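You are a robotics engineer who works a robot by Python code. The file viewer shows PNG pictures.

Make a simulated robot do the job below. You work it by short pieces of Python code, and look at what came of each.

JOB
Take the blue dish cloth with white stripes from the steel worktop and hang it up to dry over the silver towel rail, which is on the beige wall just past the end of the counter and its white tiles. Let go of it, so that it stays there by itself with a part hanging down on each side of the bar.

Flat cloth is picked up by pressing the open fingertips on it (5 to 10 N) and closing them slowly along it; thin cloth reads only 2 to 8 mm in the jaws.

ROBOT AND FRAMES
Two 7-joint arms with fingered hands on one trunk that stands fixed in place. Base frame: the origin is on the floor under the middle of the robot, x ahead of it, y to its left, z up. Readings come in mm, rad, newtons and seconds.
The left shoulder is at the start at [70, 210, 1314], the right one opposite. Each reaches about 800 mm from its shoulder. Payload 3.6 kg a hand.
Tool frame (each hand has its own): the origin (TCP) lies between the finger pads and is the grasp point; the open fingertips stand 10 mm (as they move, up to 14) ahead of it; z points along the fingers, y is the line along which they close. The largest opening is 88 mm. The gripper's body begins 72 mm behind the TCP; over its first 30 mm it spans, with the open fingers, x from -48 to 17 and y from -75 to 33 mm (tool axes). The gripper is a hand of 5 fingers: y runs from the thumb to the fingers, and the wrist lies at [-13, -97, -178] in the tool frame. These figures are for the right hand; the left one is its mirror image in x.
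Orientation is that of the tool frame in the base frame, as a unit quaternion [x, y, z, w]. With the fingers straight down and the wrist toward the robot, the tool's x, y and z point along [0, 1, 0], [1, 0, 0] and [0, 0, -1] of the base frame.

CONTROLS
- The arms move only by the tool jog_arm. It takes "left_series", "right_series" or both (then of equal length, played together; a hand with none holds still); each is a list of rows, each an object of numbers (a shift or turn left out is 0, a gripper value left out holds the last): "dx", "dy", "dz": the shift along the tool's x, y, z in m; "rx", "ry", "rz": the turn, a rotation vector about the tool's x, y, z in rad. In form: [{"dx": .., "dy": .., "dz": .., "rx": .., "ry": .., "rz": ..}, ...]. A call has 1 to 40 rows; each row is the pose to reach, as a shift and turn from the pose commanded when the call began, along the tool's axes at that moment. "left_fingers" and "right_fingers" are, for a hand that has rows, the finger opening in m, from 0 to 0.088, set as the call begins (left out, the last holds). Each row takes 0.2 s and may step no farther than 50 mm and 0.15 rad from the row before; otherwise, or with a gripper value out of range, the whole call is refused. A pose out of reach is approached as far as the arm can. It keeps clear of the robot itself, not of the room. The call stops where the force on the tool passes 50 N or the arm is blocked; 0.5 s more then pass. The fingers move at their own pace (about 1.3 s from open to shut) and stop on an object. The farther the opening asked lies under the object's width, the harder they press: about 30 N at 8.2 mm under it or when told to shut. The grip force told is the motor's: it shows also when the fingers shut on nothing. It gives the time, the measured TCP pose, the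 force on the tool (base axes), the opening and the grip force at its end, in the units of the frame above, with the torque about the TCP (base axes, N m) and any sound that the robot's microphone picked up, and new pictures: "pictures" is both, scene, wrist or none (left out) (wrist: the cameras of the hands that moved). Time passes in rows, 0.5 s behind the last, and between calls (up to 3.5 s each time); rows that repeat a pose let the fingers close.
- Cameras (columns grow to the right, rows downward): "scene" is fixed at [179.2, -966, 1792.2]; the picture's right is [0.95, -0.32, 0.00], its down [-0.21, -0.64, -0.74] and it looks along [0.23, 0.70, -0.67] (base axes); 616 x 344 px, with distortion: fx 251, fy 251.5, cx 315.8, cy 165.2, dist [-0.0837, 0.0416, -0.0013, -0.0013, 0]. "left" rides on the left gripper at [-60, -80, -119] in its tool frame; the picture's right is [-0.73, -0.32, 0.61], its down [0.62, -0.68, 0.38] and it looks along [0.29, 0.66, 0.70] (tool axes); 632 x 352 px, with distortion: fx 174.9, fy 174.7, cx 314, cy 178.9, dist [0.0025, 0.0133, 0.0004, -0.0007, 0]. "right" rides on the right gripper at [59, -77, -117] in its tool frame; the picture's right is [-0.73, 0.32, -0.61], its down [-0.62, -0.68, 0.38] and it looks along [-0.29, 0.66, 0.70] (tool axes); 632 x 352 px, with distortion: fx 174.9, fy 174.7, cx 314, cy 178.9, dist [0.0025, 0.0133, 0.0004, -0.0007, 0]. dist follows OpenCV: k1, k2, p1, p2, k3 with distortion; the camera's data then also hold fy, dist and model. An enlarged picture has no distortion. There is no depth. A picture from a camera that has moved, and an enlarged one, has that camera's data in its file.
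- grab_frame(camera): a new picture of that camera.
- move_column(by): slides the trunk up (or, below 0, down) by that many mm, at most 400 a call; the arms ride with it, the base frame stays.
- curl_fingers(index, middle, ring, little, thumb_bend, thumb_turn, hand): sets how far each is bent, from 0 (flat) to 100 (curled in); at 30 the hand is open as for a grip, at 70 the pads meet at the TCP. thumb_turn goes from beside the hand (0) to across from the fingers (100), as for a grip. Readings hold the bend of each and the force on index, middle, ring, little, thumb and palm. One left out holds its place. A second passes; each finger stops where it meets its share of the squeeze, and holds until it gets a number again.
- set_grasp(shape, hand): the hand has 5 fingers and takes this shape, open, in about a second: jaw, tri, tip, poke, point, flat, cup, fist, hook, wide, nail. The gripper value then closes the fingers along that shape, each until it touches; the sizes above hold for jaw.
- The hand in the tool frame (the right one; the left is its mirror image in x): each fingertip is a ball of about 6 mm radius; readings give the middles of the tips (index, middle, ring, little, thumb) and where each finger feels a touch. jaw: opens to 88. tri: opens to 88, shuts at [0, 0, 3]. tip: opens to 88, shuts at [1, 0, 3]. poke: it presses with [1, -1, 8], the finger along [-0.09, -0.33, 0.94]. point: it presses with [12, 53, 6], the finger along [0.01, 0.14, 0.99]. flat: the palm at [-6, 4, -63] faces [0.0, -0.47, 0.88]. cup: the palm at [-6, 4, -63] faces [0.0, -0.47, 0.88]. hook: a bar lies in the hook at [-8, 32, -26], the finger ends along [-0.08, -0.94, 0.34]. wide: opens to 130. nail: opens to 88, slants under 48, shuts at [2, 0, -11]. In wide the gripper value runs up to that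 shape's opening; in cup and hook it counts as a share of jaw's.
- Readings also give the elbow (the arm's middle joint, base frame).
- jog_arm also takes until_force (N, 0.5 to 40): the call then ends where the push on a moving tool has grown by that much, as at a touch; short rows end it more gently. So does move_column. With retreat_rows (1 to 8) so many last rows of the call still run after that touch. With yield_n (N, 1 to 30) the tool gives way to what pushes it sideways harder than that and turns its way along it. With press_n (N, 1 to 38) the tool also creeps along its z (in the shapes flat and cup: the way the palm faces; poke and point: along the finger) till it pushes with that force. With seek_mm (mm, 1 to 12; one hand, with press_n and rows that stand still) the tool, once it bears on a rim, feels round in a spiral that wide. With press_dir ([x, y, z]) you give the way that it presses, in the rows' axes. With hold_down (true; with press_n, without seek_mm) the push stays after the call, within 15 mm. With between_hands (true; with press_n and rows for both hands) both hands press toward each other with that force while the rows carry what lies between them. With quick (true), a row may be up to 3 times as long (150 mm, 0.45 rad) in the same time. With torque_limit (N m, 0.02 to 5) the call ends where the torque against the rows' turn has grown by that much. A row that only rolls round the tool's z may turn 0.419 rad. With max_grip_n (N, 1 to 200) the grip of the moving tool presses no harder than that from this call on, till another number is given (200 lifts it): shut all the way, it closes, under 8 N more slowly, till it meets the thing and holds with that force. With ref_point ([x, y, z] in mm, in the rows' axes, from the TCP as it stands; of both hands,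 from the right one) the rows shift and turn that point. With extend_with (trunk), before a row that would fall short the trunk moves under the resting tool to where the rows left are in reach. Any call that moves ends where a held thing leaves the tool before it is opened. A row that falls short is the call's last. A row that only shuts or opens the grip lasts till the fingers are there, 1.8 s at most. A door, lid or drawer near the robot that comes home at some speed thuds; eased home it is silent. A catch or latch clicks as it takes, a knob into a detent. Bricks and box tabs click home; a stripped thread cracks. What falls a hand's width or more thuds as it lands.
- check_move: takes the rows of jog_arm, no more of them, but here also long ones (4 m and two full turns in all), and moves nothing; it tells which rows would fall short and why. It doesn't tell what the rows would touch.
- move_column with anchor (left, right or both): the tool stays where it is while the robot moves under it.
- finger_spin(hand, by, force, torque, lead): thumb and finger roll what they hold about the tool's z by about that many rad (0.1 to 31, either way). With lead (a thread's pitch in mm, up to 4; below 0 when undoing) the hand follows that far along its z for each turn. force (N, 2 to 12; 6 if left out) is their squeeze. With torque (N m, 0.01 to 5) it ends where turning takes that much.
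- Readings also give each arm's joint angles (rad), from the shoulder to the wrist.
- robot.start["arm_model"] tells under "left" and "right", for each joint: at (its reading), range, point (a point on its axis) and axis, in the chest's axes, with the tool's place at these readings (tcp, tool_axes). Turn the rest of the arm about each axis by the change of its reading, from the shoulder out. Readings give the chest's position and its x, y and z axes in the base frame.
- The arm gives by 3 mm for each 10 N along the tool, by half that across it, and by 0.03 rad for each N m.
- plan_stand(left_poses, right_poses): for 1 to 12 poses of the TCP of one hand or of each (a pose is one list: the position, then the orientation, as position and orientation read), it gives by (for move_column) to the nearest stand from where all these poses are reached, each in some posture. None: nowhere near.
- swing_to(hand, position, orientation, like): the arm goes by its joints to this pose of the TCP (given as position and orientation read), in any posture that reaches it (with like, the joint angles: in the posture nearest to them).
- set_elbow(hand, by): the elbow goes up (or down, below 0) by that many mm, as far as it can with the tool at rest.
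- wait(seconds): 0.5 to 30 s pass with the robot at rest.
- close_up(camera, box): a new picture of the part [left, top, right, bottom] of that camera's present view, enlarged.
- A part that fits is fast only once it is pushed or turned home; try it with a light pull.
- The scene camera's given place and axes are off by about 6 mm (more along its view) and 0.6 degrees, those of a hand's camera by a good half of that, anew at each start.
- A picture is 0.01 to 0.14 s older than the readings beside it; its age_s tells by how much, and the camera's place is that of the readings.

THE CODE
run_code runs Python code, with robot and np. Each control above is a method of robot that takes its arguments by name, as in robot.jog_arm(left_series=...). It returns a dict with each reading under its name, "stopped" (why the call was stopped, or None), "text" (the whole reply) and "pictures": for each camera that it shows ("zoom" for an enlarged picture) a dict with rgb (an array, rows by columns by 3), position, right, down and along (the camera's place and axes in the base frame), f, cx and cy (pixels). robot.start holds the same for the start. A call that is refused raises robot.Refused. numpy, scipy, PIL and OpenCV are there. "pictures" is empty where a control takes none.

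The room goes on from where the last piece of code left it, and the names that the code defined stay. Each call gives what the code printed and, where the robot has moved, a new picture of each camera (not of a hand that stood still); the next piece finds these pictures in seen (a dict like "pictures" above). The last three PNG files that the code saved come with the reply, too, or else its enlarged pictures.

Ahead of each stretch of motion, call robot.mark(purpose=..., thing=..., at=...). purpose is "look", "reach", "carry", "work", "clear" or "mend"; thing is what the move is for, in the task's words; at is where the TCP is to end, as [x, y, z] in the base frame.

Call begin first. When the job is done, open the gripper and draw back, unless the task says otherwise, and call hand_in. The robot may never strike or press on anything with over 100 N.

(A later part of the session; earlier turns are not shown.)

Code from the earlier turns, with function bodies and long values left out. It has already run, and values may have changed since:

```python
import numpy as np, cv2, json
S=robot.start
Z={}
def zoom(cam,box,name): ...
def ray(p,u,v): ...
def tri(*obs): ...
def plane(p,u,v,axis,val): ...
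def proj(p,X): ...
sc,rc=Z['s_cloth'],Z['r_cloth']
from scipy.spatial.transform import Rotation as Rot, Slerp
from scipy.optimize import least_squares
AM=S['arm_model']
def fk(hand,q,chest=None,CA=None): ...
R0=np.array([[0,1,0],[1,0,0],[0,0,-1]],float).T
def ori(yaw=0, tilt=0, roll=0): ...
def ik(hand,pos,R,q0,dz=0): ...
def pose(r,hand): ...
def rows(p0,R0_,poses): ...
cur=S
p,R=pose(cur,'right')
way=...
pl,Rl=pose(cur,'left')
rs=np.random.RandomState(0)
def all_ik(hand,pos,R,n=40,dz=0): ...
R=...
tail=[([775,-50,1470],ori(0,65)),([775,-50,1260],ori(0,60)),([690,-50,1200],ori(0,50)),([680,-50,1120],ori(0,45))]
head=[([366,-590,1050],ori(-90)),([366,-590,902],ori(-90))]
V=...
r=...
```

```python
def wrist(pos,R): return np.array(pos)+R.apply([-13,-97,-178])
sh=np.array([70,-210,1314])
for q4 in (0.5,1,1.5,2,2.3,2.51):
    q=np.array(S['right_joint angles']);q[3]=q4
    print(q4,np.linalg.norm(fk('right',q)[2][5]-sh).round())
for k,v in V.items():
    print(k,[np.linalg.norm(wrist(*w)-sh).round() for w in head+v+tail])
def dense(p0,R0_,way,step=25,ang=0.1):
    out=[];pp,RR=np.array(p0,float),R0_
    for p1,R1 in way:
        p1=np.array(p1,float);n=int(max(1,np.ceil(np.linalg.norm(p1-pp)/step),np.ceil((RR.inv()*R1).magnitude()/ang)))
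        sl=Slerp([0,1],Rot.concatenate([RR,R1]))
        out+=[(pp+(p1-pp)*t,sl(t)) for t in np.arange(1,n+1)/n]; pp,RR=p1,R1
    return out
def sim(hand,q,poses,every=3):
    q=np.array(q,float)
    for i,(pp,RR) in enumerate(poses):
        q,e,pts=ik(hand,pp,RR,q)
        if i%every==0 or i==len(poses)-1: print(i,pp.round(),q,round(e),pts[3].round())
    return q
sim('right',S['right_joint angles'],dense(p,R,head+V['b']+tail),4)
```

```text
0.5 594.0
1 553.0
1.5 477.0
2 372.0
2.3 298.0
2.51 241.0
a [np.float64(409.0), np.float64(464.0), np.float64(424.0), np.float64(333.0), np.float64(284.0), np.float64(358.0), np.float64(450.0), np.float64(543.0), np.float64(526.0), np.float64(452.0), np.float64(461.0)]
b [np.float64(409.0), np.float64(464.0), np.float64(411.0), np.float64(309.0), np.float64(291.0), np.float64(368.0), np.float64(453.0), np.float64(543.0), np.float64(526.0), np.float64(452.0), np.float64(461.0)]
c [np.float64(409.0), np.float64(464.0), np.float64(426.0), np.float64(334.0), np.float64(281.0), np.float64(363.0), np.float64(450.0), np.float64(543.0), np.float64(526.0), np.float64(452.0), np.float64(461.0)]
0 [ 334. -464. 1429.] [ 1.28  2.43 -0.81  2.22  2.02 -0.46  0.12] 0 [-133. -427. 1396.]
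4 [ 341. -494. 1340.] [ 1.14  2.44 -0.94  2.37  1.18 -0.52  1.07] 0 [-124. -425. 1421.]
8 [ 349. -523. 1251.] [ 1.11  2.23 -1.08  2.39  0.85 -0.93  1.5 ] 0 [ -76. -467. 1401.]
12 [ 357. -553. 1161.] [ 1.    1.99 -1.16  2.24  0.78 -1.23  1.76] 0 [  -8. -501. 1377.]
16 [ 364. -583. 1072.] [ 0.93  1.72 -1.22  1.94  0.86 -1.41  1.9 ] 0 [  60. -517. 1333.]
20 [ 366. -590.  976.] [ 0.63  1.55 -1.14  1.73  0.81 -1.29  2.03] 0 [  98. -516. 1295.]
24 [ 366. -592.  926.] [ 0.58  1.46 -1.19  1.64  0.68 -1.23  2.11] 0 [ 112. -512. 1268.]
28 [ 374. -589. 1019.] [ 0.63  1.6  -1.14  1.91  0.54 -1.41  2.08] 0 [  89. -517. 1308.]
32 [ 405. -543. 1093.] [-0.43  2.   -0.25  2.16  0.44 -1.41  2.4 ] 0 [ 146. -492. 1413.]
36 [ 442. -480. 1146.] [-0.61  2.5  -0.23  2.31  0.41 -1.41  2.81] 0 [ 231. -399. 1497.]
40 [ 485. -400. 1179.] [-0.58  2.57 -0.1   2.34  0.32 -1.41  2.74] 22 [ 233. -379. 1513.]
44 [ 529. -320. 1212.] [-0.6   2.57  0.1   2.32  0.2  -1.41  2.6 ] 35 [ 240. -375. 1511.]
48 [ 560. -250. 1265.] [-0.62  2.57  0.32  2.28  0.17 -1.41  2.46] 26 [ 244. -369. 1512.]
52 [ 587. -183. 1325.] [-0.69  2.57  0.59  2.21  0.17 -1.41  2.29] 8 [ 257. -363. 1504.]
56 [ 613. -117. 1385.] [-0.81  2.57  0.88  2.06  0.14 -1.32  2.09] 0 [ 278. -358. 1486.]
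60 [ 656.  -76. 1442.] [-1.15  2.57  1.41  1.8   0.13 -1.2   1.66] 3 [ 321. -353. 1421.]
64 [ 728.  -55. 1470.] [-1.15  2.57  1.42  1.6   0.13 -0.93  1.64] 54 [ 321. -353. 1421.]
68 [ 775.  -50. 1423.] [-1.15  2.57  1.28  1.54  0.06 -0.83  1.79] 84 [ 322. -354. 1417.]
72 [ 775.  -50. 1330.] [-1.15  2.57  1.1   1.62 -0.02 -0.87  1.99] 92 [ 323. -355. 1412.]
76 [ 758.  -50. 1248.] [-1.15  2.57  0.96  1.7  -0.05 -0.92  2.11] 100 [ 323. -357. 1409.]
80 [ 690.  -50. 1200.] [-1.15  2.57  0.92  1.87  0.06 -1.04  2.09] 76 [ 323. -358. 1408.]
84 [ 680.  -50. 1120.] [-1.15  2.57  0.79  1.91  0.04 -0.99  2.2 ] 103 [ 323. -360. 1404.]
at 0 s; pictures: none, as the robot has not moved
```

```python
def ang(Rm):
    Rr=Rot.from_matrix(Rm)*Rot.from_matrix(R0).inv()
    z=Rm[:,2]; return np.degrees(np.arctan2(z[1],z[0])).round(), np.degrees(np.arccos(-z[2])).round(), Rm[:,0].round(2)
qa=np.array([0.3,1.35,-0.9,1.56,0.65,-1.25,2.05]); qb,_,_=ik('right',np.array([690,-70,1470]),ori(0,70),np.array([1.9,0.3,-1.7,1.3,0,-0.85,1.6])); print(qb)
for t in np.linspace(0,1,9):
    pp,T,pts=fk('right',qa+(qb-qa)*t); print(pp.round(),ang(T),pts[3].round())
V={'d':[([385,-625,1000],ori(-80,12)),([450,-630,1120],ori(-62,40)),([560,-520,1190],ori(-42,58)),([650,-330,1260],ori(-20,65)),([690,-170,1380],ori(-5,70)),([700,-70,1470],ori(0,70))],
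   'e':[([366,-640,1000],ori(-80,15)),([400,-680,1130],ori(-65,50)),([530,-560,1200],ori(-45,70)),([640,-350,1270],ori(-20,75)),([690,-170,1380],ori(-5,75)),([700,-70,1470],ori(0,70))],
   'f':[([380,-610,1000],ori(-75,10)),([450,-560,1090],ori(-52,35)),([570,-420,1170],ori(-30,55)),([660,-260,1270],ori(-10,68)),([690,-140,1390],ori(0,70)),([700,-70,1470],ori(0,70))]}
for k,v in V.items():
    r=robot.check_move(right_series=rows(p,R,head+v+tail)); print(k,r['text'].split('\n')[0])
    sim('right',qa,dense(*head[-1],v+tail),6)
```

```text
[ 1.93  0.5  -1.66  1.61  0.02 -1.11  1.64]
[ 360. -584.  891.] (np.float64(-166.0), np.float64(2.0), array([ 1.  ,  0.01, -0.04])) [ 113. -504. 1234.]
[ 439. -532.  903.] (np.float64(18.0), np.float64(4.0), array([0.98, 0.17, 0.07])) [ 142. -493. 1215.]
[ 519. -474.  937.] (np.float64(13.0), np.float64(11.0), array([0.92, 0.33, 0.19])) [ 179. -477. 1207.]
[ 594. -411.  994.] (np.float64(9.0), np.float64(18.0), array([0.81, 0.5 , 0.29])) [ 219. -459. 1211.]
[ 656. -345. 1071.] (np.float64(6.0), np.float64(27.0), array([0.66, 0.66, 0.36])) [ 259. -438. 1230.]
[ 700. -276. 1164.] (np.float64(3.0), np.float64(36.0), array([0.47, 0.8 , 0.37])) [ 295. -414. 1261.]
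[ 721. -207. 1266.] (np.float64(2.0), np.float64(46.0), array([0.28, 0.91, 0.31])) [ 321. -388. 1304.]
[ 717. -137. 1371.] (np.float64(0.0), np.float64(57.0), array([0.11, 0.98, 0.19])) [ 336. -360. 1355.]
[ 690.  -70. 1470.] (np.float64(-0.0), np.float64(70.0), array([-0.,  1., -0.])) [ 337. -330. 1410.]
d right hand would fall short: row 6, 7, 8, 9, 10, 11, 12 (row 6: joint 4 at its end (1 is at the shoulder); short by 211.0 mm and 0.384 rad; another posture of the arm reaches the last pose; with extend_with the robot looks for a place from which the rows are in reach)
0 [ 370. -597.  922.] [ 0.31  1.42 -0.88  1.61  0.65 -1.23  2.05] 0 [ 108. -510. 1254.]
6 [ 407. -627. 1040.] [ 0.36  1.59 -0.84  1.81  0.39 -1.3   1.99] 0 [  93. -517. 1306.]
12 [ 481. -599. 1140.] [ 0.41  1.56 -0.78  1.91 -0.08 -1.32  1.91] 0 [  98. -516. 1299.]
18 [ 570. -499. 1198.] [ 0.56  1.3  -0.76  1.92 -0.41 -1.23  1.7 ] 0 [ 141. -500. 1240.]
24 [ 630. -372. 1244.] [ 0.76  1.04 -0.8   1.93 -0.47 -1.12  1.49] 0 [ 203. -465. 1203.]
30 [ 668. -259. 1313.] [ 0.98  0.81 -0.86  1.88 -0.41 -1.05  1.32] 0 [ 268. -418. 1203.]
36 [ 692. -153. 1395.] [ 1.21  0.58 -0.91  1.75 -0.31 -1.01  1.18] 0 [ 329. -357. 1235.]
42 [ 719.  -65. 1470.] [ 1.45  0.31 -0.94  1.46 -0.18 -0.99  1.07] 0 [ 369. -280. 1294.]
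48 [ 775.  -50. 1400.] [ 1.41  0.19 -0.98  1.18 -0.24 -0.84  1.14] 0 [ 374. -245. 1280.]
54 [ 775.  -50. 1260.] [ 1.17  0.22 -1.02  1.2  -0.48 -0.8   1.35] 0 [ 356. -251. 1209.]
60 [ 688.  -50. 1180.] [ 0.99  0.36 -1.06  1.62 -0.32 -1.08  1.23] 0 [ 324. -296. 1163.]
63 [ 680.  -50. 1120.] [ 0.91  0.36 -1.09  1.58 -0.35 -1.05  1.28] 0 [ 311. -295. 1142.]
e right hand would fall short: row 6, 7, 8, 9, 10, 11, 12 (row 6: joint 4 at its end (1 is at the shoulder); short by 206.0 mm and 0.384 rad; another posture of the arm reaches the last pose; with extend_with the robot looks for a place from which the rows are in reach)
0 [ 366. -600.  922.] [ 0.3   1.43 -0.89  1.62  0.64 -1.23  2.06] 0 [ 106. -510. 1257.]
6 [ 376. -651. 1037.] [ 0.29  1.67 -0.9   1.82  0.33 -1.26  2.13] 0 [  84. -517. 1327.]
12 [ 416. -665. 1139.] [ 0.27  1.74 -0.9   1.88 -0.18 -1.36  2.24] 0 [  80. -516. 1346.]
18 [ 514. -575. 1191.] [ 0.38  1.48 -0.78  1.87 -0.58 -1.35  2.01] 0 [ 107. -513. 1275.]
24 [ 585. -455. 1235.] [ 0.57  1.23 -0.77  1.92 -0.72 -1.19  1.79] 0 [ 152. -493. 1223.]
30 [ 646. -330. 1282.] [ 0.8   0.97 -0.83  1.88 -0.72 -1.02  1.6 ] 0 [ 220. -450. 1194.]
36 [ 679. -210. 1356.] [ 1.05  0.71 -0.9   1.82 -0.54 -0.97  1.36] 0 [ 293. -393. 1208.]
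42 [ 697. -103. 1440.] [ 1.33  0.45 -0.95  1.65 -0.28 -1.02  1.14] 0 [ 352. -322. 1263.]
48 [ 775.  -50. 1470.] [ 1.55  0.16 -0.97  1.07 -0.14 -0.82  1.07] 0 [ 377. -234. 1324.]
54 [ 775.  -50. 1330.] [ 1.29  0.22 -1.01  1.22 -0.35 -0.83  1.25] 0 [ 367. -252. 1244.]
60 [ 724.  -50. 1224.] [ 1.08  0.32 -1.05  1.48 -0.35 -0.99  1.26] 0 [ 341. -282. 1186.]
66 [ 680.  -50. 1120.] [ 0.92  0.37 -1.1   1.58 -0.35 -1.06  1.29] 0 [ 312. -296. 1145.]
f right hand would fall short: row 4, 5, 6, 7, 8, 9, 10, 11, 12 (row 4: joint 4 at its end (1 is at the shoulder); short by 31.0 mm and 0.14 rad; another posture of the arm reaches the last pose; with extend_with the robot looks for a place from which the rows are in reach)
0 [ 369. -594.  922.] [ 0.3   1.43 -0.89  1.63  0.65 -1.22  2.05] 0 [ 107. -510. 1257.]
6 [ 403. -593. 1030.] [ 0.32  1.64 -0.86  1.91  0.38 -1.22  2.01] 0 [  88. -518. 1319.]
12 [ 477. -529. 1108.] [ 0.36  1.56 -0.81  2.07 -0.08 -1.3   1.92] 0 [  97. -517. 1299.]
18 [ 557. -436. 1161.] [ 0.51  1.29 -0.79  2.06 -0.37 -1.25  1.69] 0 [ 139. -499. 1232.]
24 [ 620. -331. 1226.] [ 0.72  1.03 -0.82  2.   -0.49 -1.1   1.51] 0 [ 200. -463. 1195.]
30 [ 669. -226. 1304.] [ 0.96  0.79 -0.88  1.88 -0.46 -0.96  1.36] 0 [ 270. -412. 1196.]
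36 [ 692. -126. 1406.] [ 1.25  0.54 -0.93  1.73 -0.26 -0.97  1.17] 0 [ 336. -348. 1244.]
42 [ 738.  -60. 1470.] [ 1.48  0.26 -0.96  1.34 -0.17 -0.94  1.08] 0 [ 372. -267. 1304.]
48 [ 775.  -50. 1377.] [ 1.37  0.21 -1.    1.19 -0.27 -0.84  1.18] 0 [ 372. -249. 1269.]
54 [ 758.  -50. 1248.] [ 1.14  0.26 -1.04  1.3  -0.42 -0.87  1.31] 0 [ 352. -264. 1202.]
60 [ 685.  -50. 1160.] [ 0.97  0.37 -1.08  1.61 -0.32 -1.08  1.26] 0 [ 321. -297. 1158.]
62 [ 680.  -50. 1120.] [ 0.92  0.37 -1.1   1.58 -0.35 -1.06  1.29] 0 [ 312. -296. 1145.]
at 0 s; pictures: scene
```

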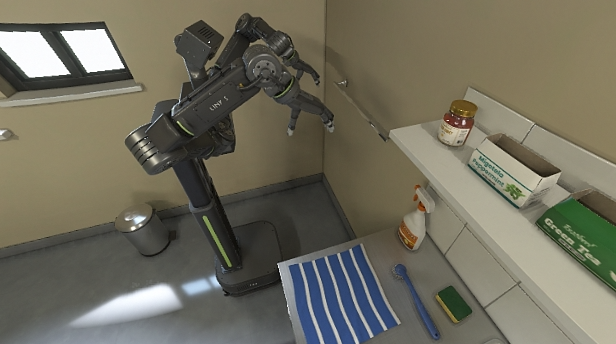

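```python
def chk(way,hand='right',r=None):
    r=r or cur; pp,RR=pose(r,hand)
    return robot.check_move(**{hand+'_series':rows(pp,RR,way)})['text'].split('\n')[0][:170]
jl=[]
for t in np.linspace(0,1,9)[1:]:
    pp,T,pts=fk('right',qa+(qb-qa)*t); jl.append((pp,Rot.from_matrix(T)))
print('jointlin',chk(head+jl+tail))
for k in 'def':
    print(k,'dense',chk(head+dense(*head[-1],V[k],step=60,ang=0.3)+tail))
print('direct',chk([([700,-70,1470],ori(0,70))]+tail))
print('direct2',chk([([650,-300,1200],ori(0,40)),([700,-70,1470],ori(0,70))]+tail))
for yaw in (-90,-60,-30,0):
    h=[([366,-590,1050],ori(yaw)),([366,-590,902],ori(yaw))]
    print(yaw,chk(h+[([400,-570,1000],ori(yaw*0.8,10)),([520,-450,1080],ori(yaw*0.5,25)),([650,-300,1170],ori(yaw*0.2,45)),([700,-150,1350],ori(0,62)),([700,-70,1470],ori(0,70))]+tail))
```

```text
jointlin every row is in reach
d dense every row is in reach
e dense every row is in reach
f dense every row is in reach
direct right hand would fall short: row 1, 2, 3, 4, 5 (row 1: joint 1, 2 at its end (1 is at the shoulder); short by 34.0 mm and 0.07 rad; another posture of the arm reaches the
direct2 right hand would fall short: row 2, 3, 4, 5, 6 (row 2: joint 1, 2 at its end (1 is at the shoulder); short by 50.0 mm and 0.07 rad; another posture of the arm reaches the
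-90 every row is in reach
-60 every row is in reach
-30 every row is in reach
0 right hand would fall short: row 6, 7, 8, 9, 10, 11 (row 6: joint 2, 5 at its end (1 is at the shoulder); short by 205.0 mm and 0.262 rad; another posture of the arm reac
at 0 s; pictures: scene
```

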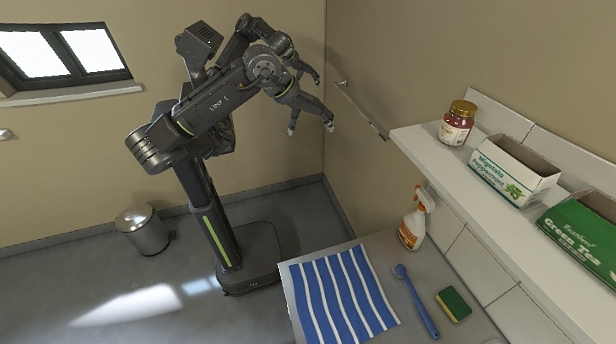

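```python
CAM={'left':dict(t=np.array([-60,-80,-119.]),r=[-0.73,-0.32,0.61],d=[0.62,-0.68,0.38],a=[0.29,0.66,0.70]),
     'right':dict(t=np.array([59,-77,-117.]),r=[-0.73,0.32,-0.61],d=[-0.62,-0.68,0.38],a=[-0.29,0.66,0.70])}
def vcam(hand,pos,R):
    c=CAM[hand]; return dict(position=np.array(pos)+R.apply(c['t']),right=R.apply(c['r']),down=R.apply(c['d']),along=R.apply(c['a']),f=174.9,cx=314,cy=178.9)
key=[[770,-50,1470],[770,-50,1161],[736,-50,1000],[736,-256,1161],[736,150,1161]]
for tgt,Rt in [([600,280,1330],ori(-45,20)),([620,280,1330],ori(-50,30)),([640,280,1330],ori(-60,20)),([620,280,1330],ori(-60,0)),([660,300,1330],ori(-65,10))]:
    c=vcam('left',tgt,Rt); print(tgt,c['position'].round(),proj(c,key).round().tolist(),chk(dense(pl,Rl,[(tgt,Rt)],45,0.14),'left'))
    sim('left',S['left_joint angles'],dense(pl,Rl,[(tgt,Rt)]),100)
```

```text
[600, 280, 1330] [ 476.  320. 1414.] [[294.0, 33.0], [373.0, 136.0], [411.0, 169.0], [403.0, 87.0], [358.0, 194.0]] every row is in reach
0 [ 463.    4. 1352.] [ 2.37  0.4  -1.76  1.85  1.65 -1.36  1.38] 0 [ 278.  304. 1520.]
13 [ 600.  280. 1330.] [ 1.92  1.07 -1.59  1.41  2.13 -0.98 -0.5 ] 0 [ 233.  466. 1372.]
[620, 280, 1330] [ 491.  340. 1393.] [[309.0, 65.0], [385.0, 158.0], [427.0, 193.0], [412.0, 115.0], [372.0, 215.0]] every row is in reach
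0 [ 464.    4. 1352.] [ 2.37  0.41 -1.76  1.85  1.64 -1.35  1.39] 0 [ 278.  306. 1520.]
13 [ 620.  280. 1330.] [ 1.76  1.06 -1.46  1.31  2.32 -0.92 -0.77] 0 [ 242.  463. 1350.]
[640, 280, 1330] [ 530.  350. 1414.] [[274.0, 56.0], [356.0, 150.0], [395.0, 180.0], [373.0, 108.0], [357.0, 206.0]] every row is in reach
0 [ 465.    3. 1352.] [ 2.36  0.4  -1.76  1.84  1.65 -1.35  1.37] 0 [ 280.  304. 1519.]
14 [ 640.  280. 1330.] [ 1.79  0.8  -1.42  0.87  2.29 -1.3  -0.94] 0 [ 298.  410. 1370.]
[620, 280, 1330] [ 528.  319. 1449.] [[208.0, -1.0], [320.0, 118.0], [356.0, 143.0], [333.0, 66.0], [325.0, 178.0]] every row is in reach
0 [ 464.    4. 1352.] [ 2.36  0.4  -1.76  1.82  1.67 -1.37  1.34] 0 [ 281.  303. 1518.]
13 [ 620.  280. 1330.] [ 2.06  0.67 -1.9   0.83  2.36 -1.41 -0.89] 0 [ 301.  379. 1427.]
[660, 300, 1330] [ 564.  365. 1433.] [[247.0, 29.0], [339.0, 132.0], [375.0, 158.0], [349.0, 89.0], [348.0, 185.0]] left hand would fall short: row 9 (row 9: joint 5, 6 at its end (1 is at the shoulder); short by 18.0 mm and 0.052 rad; no clear posture reaches the last pose from here; 
0 [ 465.    3. 1353.] [ 2.36  0.4  -1.76  1.82  1.67 -1.36  1.35] 0 [ 281.  303. 1519.]
15 [ 660.  300. 1330.] [ 2.04  0.56 -2.22  0.53  2.86 -1.41 -1.24] 17 [ 320.  354. 1422.]
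at 0 s; pictures: scene
```

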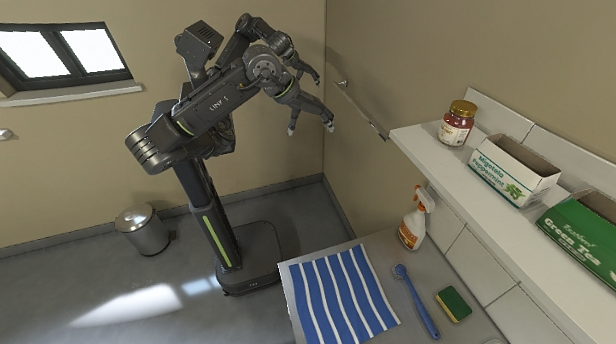

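```python
from scipy.interpolate import PchipInterpolator, CubicSpline
from scipy.spatial.transform import RotationSpline
def path(p0,R0_,way,n=None,vmax=42,wmax=0.125,ramp=3,end_ramp=None):
    P=np.array([p0]+[w[0] for w in way],float); Rs=Rot.concatenate([R0_]+[w[1] for w in way])
    seg=[max(np.linalg.norm(P[i+1]-P[i])/vmax,(Rs[i].inv()*Rs[i+1]).magnitude()/wmax,1e-3) for i in range(len(P)-1)]
    s=np.r_[0,np.cumsum(seg)]
    fp=PchipInterpolator(s,P) if len(P)>2 else (lambda t: P[0]+np.outer(np.atleast_1d(t)/s[-1],P[1]-P[0]))
    rv=(Rs[0].inv()*Rs).as_rotvec()
    fr=PchipInterpolator(s,rv) if len(P)>2 else (lambda t: np.outer(np.atleast_1d(t)/s[-1],rv[1]))
    t=np.linspace(0,s[-1],600); PP=fp(t); RR=Rs[0]*Rot.from_rotvec(fr(t))
    c=np.r_[0,np.cumsum(np.maximum(np.linalg.norm(np.diff(PP,axis=0),axis=1)/vmax,(RR[:-1].inv()*RR[1:]).magnitude()/wmax)+1e-9)]
    er=ramp if end_ramp is None else end_ramp
    if n is None: n=int(np.ceil(c[-1]+(ramp+er)/2))
    k=np.arange(1,n+1); v=np.minimum(1,np.minimum(k/(ramp+1),(n+1-k)/(er+1))); u=np.cumsum(v)/v.sum()*c[-1]
    tt=np.interp(u,c,t)
    return list(zip(fp(tt),Rs[0]*Rot.from_rotvec(fr(tt))))
def show(r,hand='right'):
    for k in ['position','orientation','contact_force','gripper_width','grasp_force','finger forces','fingertips','joint angles','elbow']:
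        print(hand,k,r.get(hand+'_'+k))
    print('stopped',r['stopped'],'t',r.get('t'),'chest',r.get('chest position'))
pr=path(p,R,[([360,-575,1130],ori(-75)),([366,-596,950],ori(-90))],ramp=2)
pL=path(pl,Rl,[([640,260,1330],ori(-55,20))],n=len(pr),ramp=2)
print(len(pr))
c=robot.check_move(right_series=rows(p,R,pr),left_series=rows(pl,Rl,pL)); print(c['text'])
if 'every row is in reach' in c['text'] and 'short' not in c['text']:
    robot.mark(purpose='reach',thing='blue dish cloth',at=[366,-596,950])
    cur=robot.jog_arm(right_series=rows(p,R,pr),left_series=rows(pl,Rl,pL),right_fingers=0.072,pictures='both')
    show(cur);show(cur,'left')
```

```text
19
right hand would fall short: row 10 (row 10: joint 2, 6 at its end (1 is at the shoulder); short by 32.0 mm and 0.122 rad; another posture of the arm reaches the last pose; with extend_with the robot looks for a place from which the rows are in reach)
left fingertips at the last pose, as now bent (base frame): [[662.0, 220.0, 1344.0], [674.0, 227.0, 1343.0], [685.0, 236.0, 1346.0], [691.0, 250.0, 1360.0], [612.0, 300.0, 1311.0]]
right fingertips at the last pose, as now bent (base frame): [[1.0, -644.0, 1068.0], [-9.0, -645.0, 1078.0], [-17.0, -645.0, 1090.0], [-15.0, -643.0, 1110.0], [-1.0, -545.0, 1073.0]]
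at 0 s; pictures: scene
```

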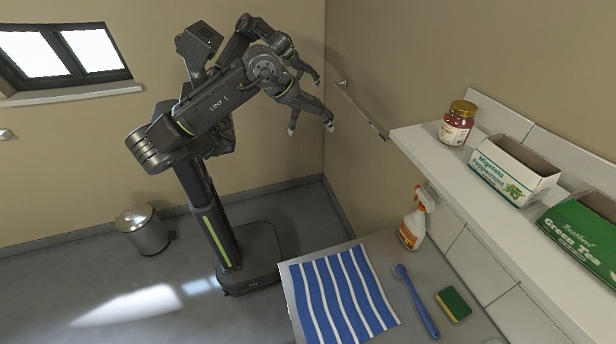

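```python
end=([366,-596,950],ori(-90))
for name,way in {'straight':[end],
                 'out':[([385,-610,1200],ori(-45,10)),end],
                 'out2':[([390,-640,1180],ori(-50,15)),end],
                 'lateyaw':[([370,-590,1150],ori(-40)),end]}.items():
    pr=path(p,R,way,ramp=2)
    print(name,len(pr),robot.check_move(right_series=rows(p,R,pr))['text'])
```

```text
straight 16 right hand would fall short: row 10 (row 10: joint 2, 6 at its end (1 is at the shoulder); short by 25.0 mm and 0.087 rad; another posture of the arm reaches the last pose; with extend_with the robot looks for a place from which the rows are in reach)
right fingertips at the last pose, as now bent (base frame): [[1.0, -644.0, 1068.0], [-9.0, -645.0, 1078.0], [-17.0, -645.0, 1090.0], [-15.0, -643.0, 1110.0], [-1.0, -545.0, 1073.0]]
out 17 every row is in reach
right fingertips at the last pose, as now bent (base frame): [[1.0, -644.0, 1068.0], [-9.0, -645.0, 1078.0], [-17.0, -645.0, 1090.0], [-15.0, -643.0, 1110.0], [-1.0, -545.0, 1073.0]]
out2 17 every row is in reach
right fingertips at the last pose, as now bent (base frame): [[1.0, -644.0, 1068.0], [-9.0, -645.0, 1078.0], [-17.0, -645.0, 1090.0], [-15.0, -643.0, 1110.0], [-1.0, -545.0, 1073.0]]
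lateyaw 18 every row is in reach
right fingertips at the last pose, as now bent (base frame): [[1.0, -644.0, 1068.0], [-9.0, -645.0, 1078.0], [-17.0, -645.0, 1090.0], [-15.0, -643.0, 1110.0], [-1.0, -545.0, 1073.0]]
at 0 s; pictures: scene
```

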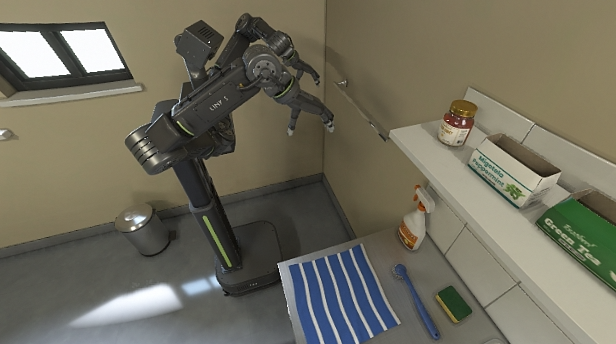

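```python
def mk(hand,way,**kw):
    pp,RR=pose(cur,hand); ps=path(pp,RR,way,**kw); return rows(pp,RR,ps),ps
for name,way in {'straight':[end],
                 'mid':[([360,-575,1130],ori(-75)),end],
                 'out':[([385,-610,1200],ori(-50,10)),end]}.items():
    rr,ps=mk('right',way,ramp=2)
    print(name,len(rr),robot.check_move(right_series=rr)['text'])
    # continue with the carry, as long rows
    cont=[([366,-596,902],ori(-90))]+dense([366,-596,902],ori(-90),V['d'],step=75,ang=0.4)+tail
    print('   ',len(ps+cont),chk(ps+cont))
```

```text
straight 15 every row is in reach
right fingertips at the last pose, as now bent (base frame): [[369.0, -645.0, 949.0], [355.0, -646.0, 948.0], [341.0, -646.0, 951.0], [328.0, -644.0, 967.0], [364.0, -546.0, 950.0]]
    35 every row is in reach
mid 18 every row is in reach
right fingertips at the last pose, as now bent (base frame): [[369.0, -645.0, 949.0], [355.0, -646.0, 948.0], [341.0, -646.0, 951.0], [328.0, -644.0, 967.0], [364.0, -546.0, 950.0]]
    38 every row is in reach
out 16 every row is in reach
right fingertips at the last pose, as now bent (base frame): [[369.0, -645.0, 949.0], [355.0, -646.0, 948.0], [341.0, -646.0, 951.0], [328.0, -644.0, 967.0], [364.0, -546.0, 950.0]]
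    36 every row is in reach
at 0 s; pictures: scene
```

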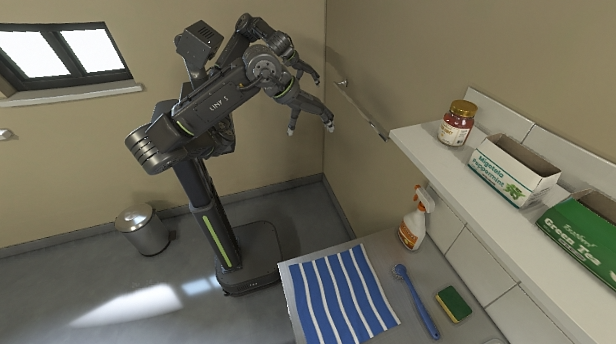

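```python
rr,ps=mk('right',[([368,-596,935],ori(-90))],n=17,ramp=3)
rl,psl=mk('left',[([640,260,1330],ori(-55,20))],n=17,ramp=3)
c=robot.check_move(right_series=rr,left_series=rl); print(c['text'])
if 'short' not in c['text']:
    robot.mark(purpose='reach',thing='blue dish cloth',at=[368,-596,902])
    cur=robot.jog_arm(right_series=rr,left_series=rl,right_fingers=0.072,pictures='both')
    show(cur);show(cur,'left')
```

```text
every row is in reach
left fingertips at the last pose, as now bent (base frame): [[662.0, 220.0, 1344.0], [674.0, 227.0, 1343.0], [685.0, 236.0, 1346.0], [691.0, 250.0, 1360.0], [612.0, 300.0, 1311.0]]
right fingertips at the last pose, as now bent (base frame): [[371.0, -646.0, 934.0], [357.0, -647.0, 933.0], [343.0, -647.0, 936.0], [330.0, -645.0, 952.0], [366.0, -547.0, 935.0]]
right position [365.7, -596.6, 936.6]
right orientation [1.0, 0.001, 0.0, 0.001]
right contact_force [0.6, -0.2, -0.7]
right gripper_width 71.1
right grasp_force 0.0
right finger forces [0.0, 0.0, 0.0, 0.0, 0.1, 0.0]
right fingertips [[4.6, 42.3, 4.6], [-8.5, 41.7, 2.8], [-23.0, 41.9, 0.2], [-36.1, 42.9, -12.7], [-0.1, -43.5, 1.6]]
right joint angles [0.297, 1.475, -0.862, 1.649, 0.733, -1.232, 2.053]
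right elbow [103.5, -513.2, 1272.8]
stopped None t 4.7 chest [3.2, -1.3, 1315.8]
left position [639.8, 261.6, 1328.9]
left orientation [0.939, 0.299, 0.052, 0.164]
left contact_force [-1.1, 0.0, 0.3]
left gripper_width 87.8
left grasp_force 0.0
left finger forces [0.0, 0.0, 0.1, 0.1, 0.0, 0.0]
left fingertips [[-5.2, 49.3, 1.8], [9.4, 50.5, 2.8], [23.1, 50.6, 0.1], [35.8, 47.8, -16.0], [0.4, -50.0, 1.4]]
left joint angles [1.847, 0.867, -1.532, 1.077, 2.285, -1.127, -0.789]
left elbow [283.4, 424.7, 1378.3]
stopped None t 4.7 chest [3.2, -1.3, 1315.8]
at 5 s; pictures: scene, right, left
```

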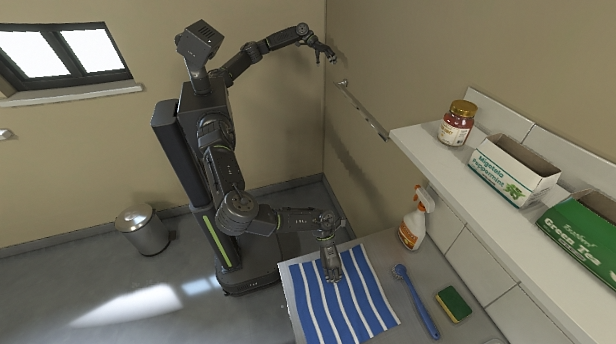

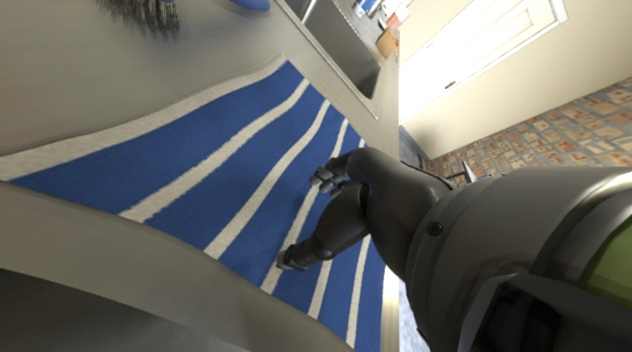

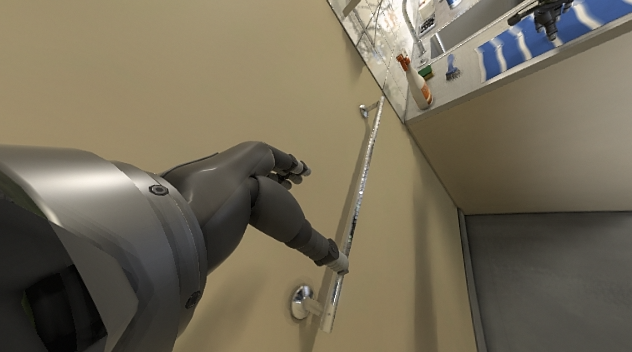

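```python
P1={k:v for k,v in cur['pictures'].items()}
for u,v in [(132,219),(211,255),(266,291),(312,317),(350,346),(287,59)]:
    print(plane(P1['right'],u,v,2,894))
print(tri((P1['right'],132,219),(sc,318,69)),tri((P1['right'],211,255),(sc,286,82)),tri((P1['right'],266,291),(sc,251,91)),tri((P1['right'],287,59),(sc,464,285)))
zoom('left',[270,270,390,340],'l2_far')
zoom('left',[330,85,420,135],'l2_near')
zoom('left',[270,85,470,340],'l2_all')
```

```text
[ 458.4 -538.8  894. ]
[ 405.6 -541.6  894. ]
[ 352.9 -538.3  894. ]
[ 301.2 -537.8  894. ]
[ 248.9 -532.7  894. ]
[ 498.4 -843.9  894. ]
(array([ 459.7, -538.6,  898.4]), [2.2, 2.2]) (array([ 408.6, -542.1,  900.2]), [2.7, 2.7]) (array([ 358.1, -539.1,  901.5]), [2.6, 2.6]) (array([ 502.3, -834.9,  900.5]), [6.3, 6.3])
l2_far {'position': array([ 522.8,  320.3, 1413.4]), 'right': array([-0.65, -0.34, -0.68]), 'down': array([ 0.21,  0.78, -0.59]), 'along': array([ 0.73, -0.53, -0.43]), 'f': 896.1, 'cx': 234.1, 'cy': -465.4, 'age_s': 0.104, 'rgb': (351, 632, 3)}
l2_near {'position': array([ 522.8,  320.3, 1413.4]), 'right': array([-0.65, -0.34, -0.68]), 'down': array([ 0.21,  0.78, -0.59]), 'along': array([ 0.73, -0.53, -0.43]), 'f': 1228.5, 'cx': -112.1, 'cy': 659.5, 'age_s': 0.104, 'rgb': (351, 632, 3)}
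l2_all {'position': array([ 522.8,  320.3, 1413.4]), 'right': array([-0.65, -0.34, -0.68]), 'down': array([ 0.21,  0.78, -0.59]), 'along': array([ 0.73, -0.53, -0.43]), 'f': 242.9, 'cx': 239.1, 'cy': 130.2, 'age_s': 0.104, 'rgb': (351, 632, 3)}
at 5 s; pictures: l2_far.png, l2_near.png, l2_all.png
```

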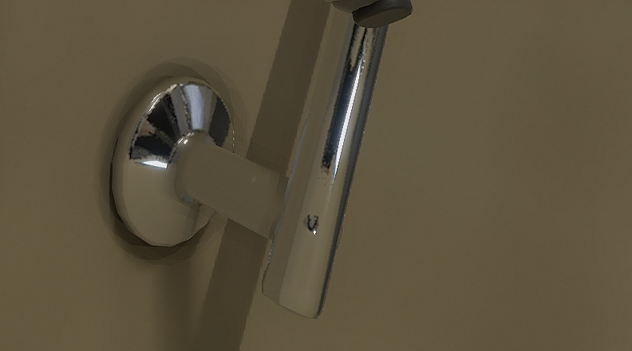

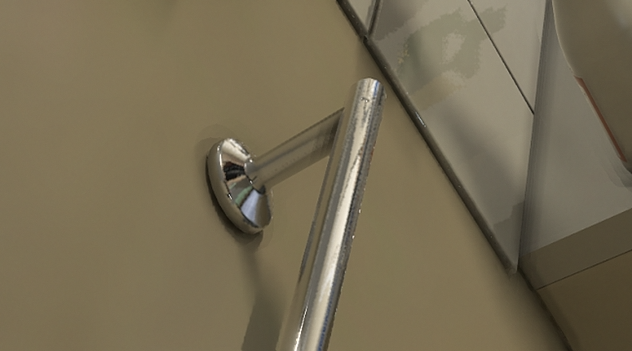

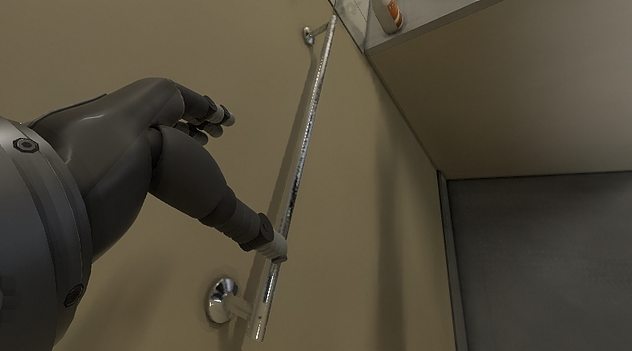

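```python
obs=[('near_end','left',Z['l_m'],425,172),('near_end','right',Z['r_m'],317,263),('near_end','scene',Z['s_sh'],102,281),('near_end','left',Z['l2_near'],371,87),
 ('near_fl','left',Z['l_m'],245,165),('near_fl','right',Z['r_m'],366,167),('near_fl','left',Z['l2_near'],236,188),
 ('far_end','scene',Z['s_m'],148,133),('far_end','left',Z['l2_far'],291,302),
 ('far_fl','scene',Z['s_m'],263,130),('far_fl','left',Z['l2_far'],171,162),
 ('tile_top','scene',Z['s_sh'],487,31),('tile_top','right',Z['r_sh'],392,22),
 ('tile_bot','left',Z['l_sh'],196,210),('tile_bot','right',Z['r_sh'],127,270),('tile_bot','left',Z['l2_near'],513,272),
 ('c1','scene',sc,318,69),('c1','right',rc,325,68),('c1','right',P1['right'],132,219),
 ('c2','scene',sc,286,82),('c2','right',rc,306,100),('c2','right',P1['right'],211,255),
 ('c3','scene',sc,251,91),('c3','right',rc,282,134),('c3','right',P1['right'],266,291),
 ('c4','scene',sc,149,115),('c4','right',rc,195,254),('c5','scene',sc,120,109),('c5','right',rc,148,287),
 ('c6','scene',sc,464,285),('c6','right',P1['right'],287,59)]
names=sorted({o[0] for o in obs}); X0=np.array([tri(*[(o[2],o[3],o[4]) for o in obs if o[0]==n])[0] for n in names])
cams=['scene','left','right']
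def adj(pc,e):
    B=np.array([pc['right'],pc['down'],pc['along']]).T; B2=B@Rot.from_rotvec(e[:3]).as_matrix()
    q=dict(pc); q.update(position=np.array(pc['position'])+B@e[3:],right=B2[:,0],down=B2[:,1],along=B2[:,2]); return q
def res(x):
    E=x[:18].reshape(3,6); X=dict(zip(names,x[18:].reshape(-1,3))); r=[]
    for n,c_,pc,u,v in obs:
        o,d=ray(adj(pc,E[cams.index(c_)]),u,v); w=X[n]-o; r+=list(np.cross(d,w)/(1+0.0015*np.linalg.norm(w)))
    r+=list(E[0,:3]/0.007)+list(E[0,3:]/5)+list(E[1:,:3].ravel()/0.004)+list(E[1:,3:].ravel()/2.5)
    r+=[X['near_end'][2]-X['far_end'][2],X['near_fl'][2]-X['far_fl'][2],X['near_end'][2]-X['near_fl'][2]]
    r+=[(X['near_end'][0]-X['far_end'][0])/3,(X['near_fl'][0]-X['far_fl'][0])/3]
    r+=[X['c%d'%i][2]-X['c1'][2] for i in (2,3,4,6)]
    return np.array(r)
sol=least_squares(res,np.r_[np.zeros(18),X0.ravel()],x_scale=np.r_[np.tile([.01]*3+[5]*3,3),np.ones(X0.size)*5])
EE=dict(zip(cams,sol.x[:18].reshape(3,6)))
for n,a,b in zip(names,X0,sol.x[18:].reshape(-1,3)): print(n,a,b.round(1))
print({k:(np.degrees(v[:3]).round(2),v[3:].round(1)) for k,v in EE.items()},sol.cost)
```

```text
c1 [ 460.8 -538.2  897.8] [ 458.9 -535.1  903.1]
c2 [ 409.6 -540.9  898.8] [ 408.1 -537.7  903.1]
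c3 [ 358.8 -537.9  900.4] [ 357.3 -534.6  903.1]
c4 [ 217.8 -527.   895.5] [ 214.7 -523.6  903.2]
c5 [ 181.  -504.8  893. ] [ 178.  -501.6  902.5]
c6 [ 502.3 -834.9  900.5] [ 499.3 -830.5  903.1]
far_end [ 736.9  348.8 1160.1] [ 730.3  348.2 1168. ]
far_fl [ 803.1  331.3 1160.8] [ 796.1  331.5 1167.5]
near_end [ 732.  -257.8 1167.6] [ 728.1 -256.3 1167.8]
near_fl [ 799.7 -236.5 1168.6] [ 794.7 -236.4 1167.5]
tile_bot [ 799.4 -480.6  907.5] [ 794.  -480.4  905.4]
tile_top [ 794.2 -481.6 1495.4] [ 794.8 -480.1 1498.7]
{'scene': (array([ 0.36, -0.01,  0.31]), array([-3.5, -0.4, -3.8])), 'left': (array([-0.12,  0.32, -0.01]), array([ 4.5,  1.4, -1. ])), 'right': (array([0.04, 0.02, 0.02]), array([-0.5, -0.3, -4.4]))} 10.510545669203692
at 5 s; pictures: none, as the robot has not moved
```

```python
pp,RR=pose(cur,'right')
Rp=ori(-90)*Rot.from_rotvec([-0.022,0,0])
ps=[(np.array([366,-599,z]),Rp) for z in (928,922,917,913,909,905,901,897)]
robot.mark(purpose='reach',thing='blue dish cloth',at=[366,-599,908])
cur=robot.jog_arm(right_series=rows(pp,RR,ps),until_force=4,pictures='both')
show(cur); print(cur['text'])
```

```text
right position [365.4, -600.7, 919.6]
right orientation [1.0, 0.0, -0.003, 0.009]
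right contact_force [-0.4, -1.0, 2.0]
right gripper_width 73.4
right grasp_force 0.1
right finger forces [0.0, 0.0, 0.1, 0.0, 0.0, 0.1]
right fingertips [[4.6, 42.3, 4.6], [-8.5, 41.7, 2.8], [-23.0, 41.9, 0.2], [-36.1, 42.9, -12.7], [0.2, -43.2, 3.0]]
right joint angles [0.291, 1.426, -0.869, 1.599, 0.689, -1.23, 2.051]
right elbow [103.4, -509.6, 1255.1]
stopped stopped in row 5 (right hand): the force on the tool changed by as much as was asked; the commanded pose now lies on the row's line, as far along as the tool got t 6.3 chest [3.6, -1.5, 1315.8]
t: 6.3
left_position: [640.3, 261.3, 1328.6]
left_orientation: [0.939, 0.299, 0.052, 0.164]
left_contact_force: [-0.4, -0.4, 0.4]
left_moment: [0.01, 0.01, 0.02]
left_gripper_width: 87.8
left_grasp_force: 0.1
left_shape: jaw
left_bend: [30.0, 30.0, 30.0, 30.0, 30.0, 97.0]
left_finger forces: [0.0, 0.0, 0.1, 0.0, 0.1, 0.1]
left_fingertips: [[-5.2, 49.3, 1.8], [9.4, 50.5, 2.8], [23.1, 50.6, 0.1], [35.8, 47.8, -16.0], [0.4, -50.0, 1.4]]
left_joint angles: [1.847, 0.867, -1.532, 1.075, 2.285, -1.127, -0.789]
left_elbow: [278.8, 421.7, 1375.7]
right_position: [365.4, -600.7, 919.6]
right_orientation: [1.0, 0.0, -0.003, 0.009]
right_contact_force: [-0.4, -1.0, 2.0]
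right_moment: [0.06, -0.02, -0.01]
right_gripper_width: 73.4
right_grasp_force: 0.1
right_shape: jaw
right_bend: [37.0, 37.0, 37.0, 37.0, 37.0, 98.0]
right_finger forces: [0.0, 0.0, 0.1, 0.0, 0.0, 0.1]
right_fingertips: [[4.6, 42.3, 4.6], [-8.5, 41.7, 2.8], [-23.0, 41.9, 0.2], [-36.1, 42.9, -12.7], [0.2, -43.2, 3.0]]
right_joint angles: [0.291, 1.426, -0.869, 1.599, 0.689, -1.23, 2.051]
right_elbow: [103.4, -509.6, 1255.1]
right joints allow a turn about the tool's z of: [0.349, -1.222]
trunk travel left (down, up): [-851.0, 89.0]
chest position: [3.6, -1.5, 1315.8]
chest axes: [[1.0, 0.0, -0.0026], [0.0, 1.0, 0.0007], [0.0026, -0.0007, 1.0]]
stopped in row 5 (right hand): the force on the tool changed by as much as was asked; the commanded pose now lies on the row's line, as far along as the tool got
at 6 s; pictures: scene, right
```

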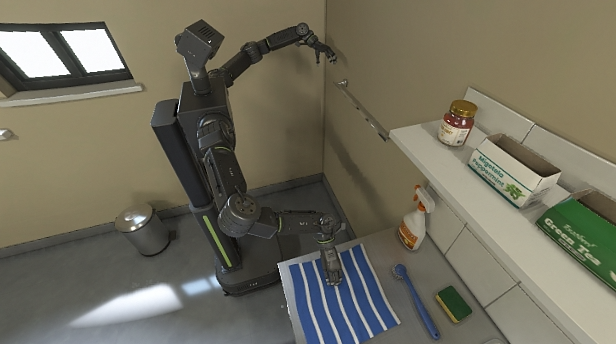

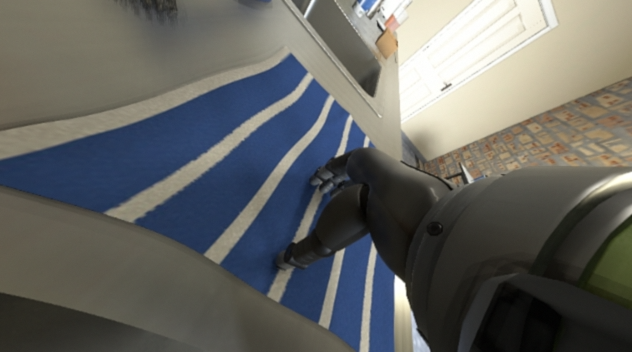

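```python
robot.mark(purpose='work',thing='blue dish cloth',at=[365,-600,917])
cur=robot.jog_arm(right_series=[{'dz':0.0}]*4,press_n=7)
show(cur)
```

```text
right position [366.1, -597.6, 919.8]
right orientation [1.0, 0.001, 0.001, 0.008]
right contact_force [-0.2, -0.3, 5.6]
right gripper_width 73.0
right grasp_force 0.1
right finger forces [0.0, 0.0, 0.0, 0.1, 0.0, 0.0]
right fingertips [[4.6, 42.3, 4.6], [-8.5, 41.7, 2.8], [-23.0, 41.9, 0.2], [-36.1, 42.9, -12.7], [0.2, -43.2, 3.0]]
right joint angles [0.288, 1.428, -0.869, 1.597, 0.688, -1.22, 2.056]
right elbow [103.4, -509.6, 1255.1]
stopped None t 7.4 chest [2.6, -0.0, 1315.6]
at 7 s; pictures: scene
```

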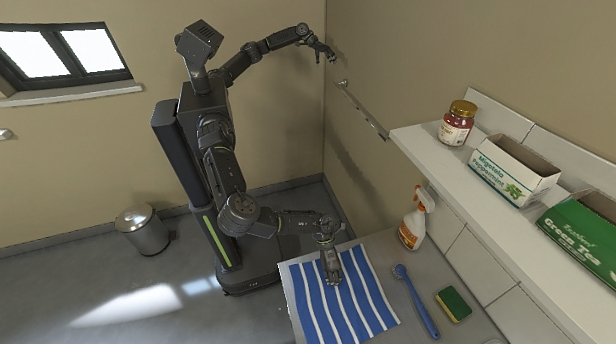

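```python
cur=robot.jog_arm(right_series=[{'dz':0.0}]*10,right_fingers=0.0,press_n=7,max_grip_n=7.5,pictures='both')
show(cur); print(cur['right_bend'])
zoom('scene',[265,224,425,344],'s_pinch')
zoom('right',[220,130,400,300],'r_pinch')
```

```text
right position [365.8, -597.7, 921.8]
right orientation [1.0, 0.0, 0.002, 0.009]
right contact_force [-0.1, -0.1, 6.2]
right gripper_width 9.3
right grasp_force 0.1
right finger forces [0.0, 0.0, 0.1, 0.0, 0.1, 0.0]
right fingertips [[4.8, 7.4, 3.6], [-9.1, 7.8, 2.7], [-23.2, 3.6, 1.0], [-35.7, 7.1, -9.7], [-0.4, -19.0, 3.1]]
right joint angles [0.288, 1.428, -0.867, 1.602, 0.686, -1.223, 2.061]
right elbow [103.4, -509.6, 1255.1]
stopped None t 10.1 chest [2.7, 1.5, 1315.3]
[67.0, 68.0, 70.0, 70.0, 60.0, 100.0]
s_pinch {'position': array([ 179.2, -966. , 1792.2]), 'right': array([ 0.95, -0.32,  0.  ]), 'down': array([-0.21, -0.64, -0.74]), 'along': array([ 0.23,  0.7 , -0.67]), 'f': 681.5, 'cx': 223.9, 'cy': -160.5, 'age_s': 0.093, 'rgb': (346, 616, 3)}
r_pinch {'position': array([ 423.4, -519.5, 1035.8]), 'right': array([-0.73, -0.31,  0.61]), 'down': array([-0.62,  0.67, -0.4 ]), 'along': array([-0.29, -0.67, -0.68]), 'f': 362.1, 'cx': 323.9, 'cy': 101.3, 'age_s': 0.112, 'rgb': (351, 632, 3)}
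at 11 s; pictures: scene, right, s_pinch.png, r_pinch.png
```

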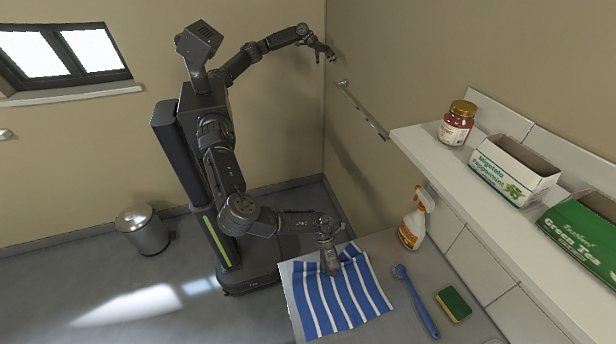

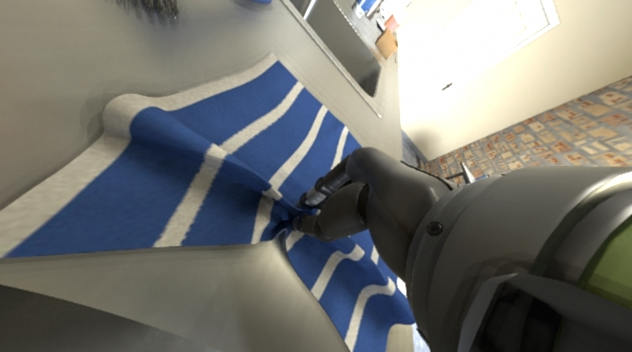

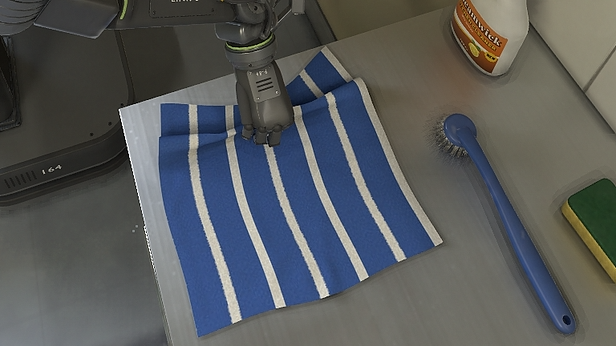

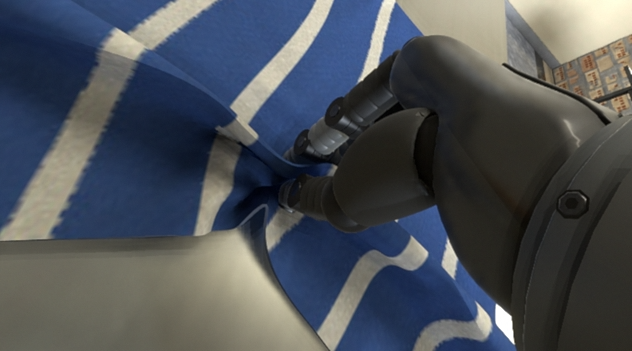

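```python
cur=robot.jog_arm(right_series=[{'dz':0.0}]*3,right_fingers=0.0,press_n=6,max_grip_n=30,pictures='wrist')
show(cur); print(cur['right_bend'])
zoom('right',[250,170,370,260],'r_pinch')
```

```text
right position [365.0, -598.9, 921.2]
right orientation [1.0, 0.0, 0.0, 0.01]
right contact_force [0.7, 1.2, 6.1]
right gripper_width 0.1
right grasp_force 30.2
right finger forces [0.0, 0.0, 0.0, 0.0, 0.0, 0.0]
right fingertips [[6.4, 1.3, 3.2], [-9.9, -1.6, 3.1], [-21.9, -1.4, 1.0], [-36.4, 0.5, -10.5], [-0.3, -9.8, 3.6]]
right joint angles [0.286, 1.429, -0.867, 1.602, 0.684, -1.223, 2.059]
right elbow [103.4, -509.6, 1255.1]
stopped None t 12.1 chest [3.0, 1.0, 1315.2]
[71.0, 72.0, 72.0, 72.0, 69.0, 100.0]
r_pinch {'position': array([ 422.7, -520. , 1037.4]), 'right': array([-0.73, -0.31,  0.61]), 'down': array([-0.62,  0.67, -0.4 ]), 'along': array([-0.29, -0.67, -0.68]), 'f': 682.4, 'cx': 331.3, 'cy': 34.6, 'age_s': 0.116, 'rgb': (351, 632, 3)}
at 12 s; pictures: scene, r_pinch.png
```

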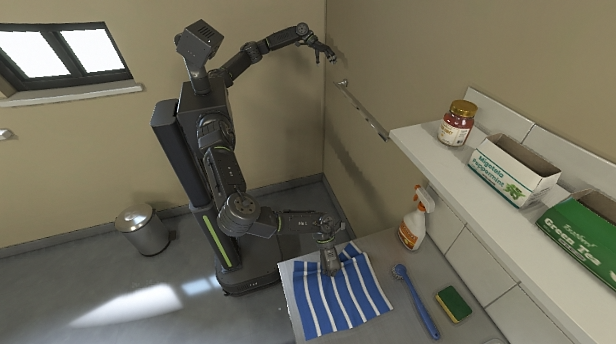

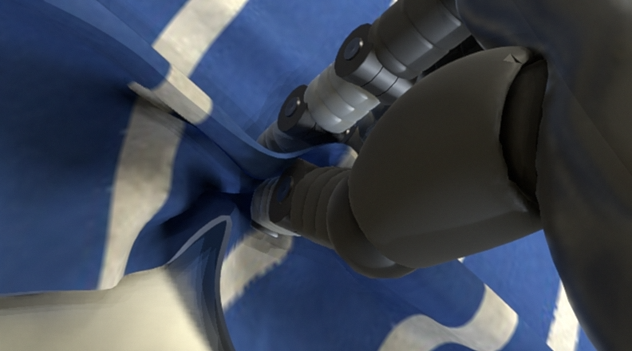

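```python
lift=[([368,-606,1000],ori(-87,5)),([405,-600,1130],ori(-68,32))]
carry=[([490,-490,1200],ori(-47,50)),([585,-320,1260],ori(-24,60)),([640,-150,1370],ori(-6,66)),([665,-50,1440],ori(0,68))]
rr,ps=mk('right',lift,vmax=26,wmax=0.09,ramp=3,end_ramp=2)
print(len(rr),chk(ps+dense(*lift[-1],carry,step=50,ang=0.3)+tail))
sim('right',cur['right_joint angles'],ps+dense(*lift[-1],carry,step=30),3)
c=robot.check_move(right_series=rr); print(c['text'])
```

```text
13 right hand would fall short: row 17, 18, 19, 20, 21, 22, 23, 24, 25, 26, 29, 30, 31, 32, 33, 34 (row 17: joint 2, 6 at its end (1 is at the shoulder); short by 10.0 mm an
0 [ 365. -600.  927.] [ 0.29  1.44 -0.86  1.61  0.69 -1.24  2.05] 0 [ 106. -511. 1260.]
3 [ 367. -605.  982.] [ 0.32  1.56 -0.83  1.73  0.74 -1.29  2.02] 0 [  96. -516. 1297.]
6 [ 376. -606. 1055.] [ 0.35  1.69 -0.79  1.89  0.67 -1.36  2.  ] 0 [  84. -517. 1335.]
9 [ 393. -603. 1106.] [ 0.35  1.75 -0.77  2.01  0.46 -1.41  2.  ] 0 [  77. -515. 1354.]
12 [ 405. -600. 1130.] [ 0.27  1.79 -0.72  2.07  0.31 -1.41  2.03] 0 [  78. -514. 1365.]
15 [ 448. -545. 1165.] [-0.37  2.13 -0.28  2.17  0.28 -1.41  2.41] 0 [ 152. -474. 1449.]
18 [ 490. -490. 1200.] [-0.58  2.57 -0.26  2.21  0.27 -1.41  2.8 ] 3 [ 232. -383. 1510.]
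21 [ 531. -417. 1226.] [-0.57  2.57 -0.09  2.22  0.21 -1.41  2.69] 14 [ 231. -379. 1514.]
24 [ 571. -344. 1251.] [-0.62  2.57  0.11  2.18  0.13 -1.41  2.58] 17 [ 244. -374. 1508.]
27 [ 601. -271. 1291.] [-0.67  2.57  0.34  2.14  0.1  -1.41  2.45] 10 [ 255. -369. 1502.]
30 [ 624. -199. 1339.] [-0.77  2.57  0.61  2.07  0.09 -1.4   2.28] 0 [ 271. -363. 1489.]
33 [ 645. -130. 1384.] [-0.91  2.57  0.93  1.94  0.07 -1.31  2.06] 0 [ 294. -357. 1465.]
36 [ 660.  -70. 1426.] [-1.15  2.57  1.34  1.83  0.04 -1.23  1.75] 13 [ 321. -353. 1419.]
37 [ 665.  -50. 1440.] [-1.15  2.57  1.38  1.81  0.05 -1.17  1.72] 27 [ 321. -353. 1420.]
every row is in reach
right fingertips at the last pose, as now bent (base frame): [[413.0, -600.0, 1125.0], [397.0, -604.0, 1123.0], [384.0, -607.0, 1125.0], [371.0, -608.0, 1135.0], [404.0, -594.0, 1119.0]]
at 12 s; pictures: scene
```

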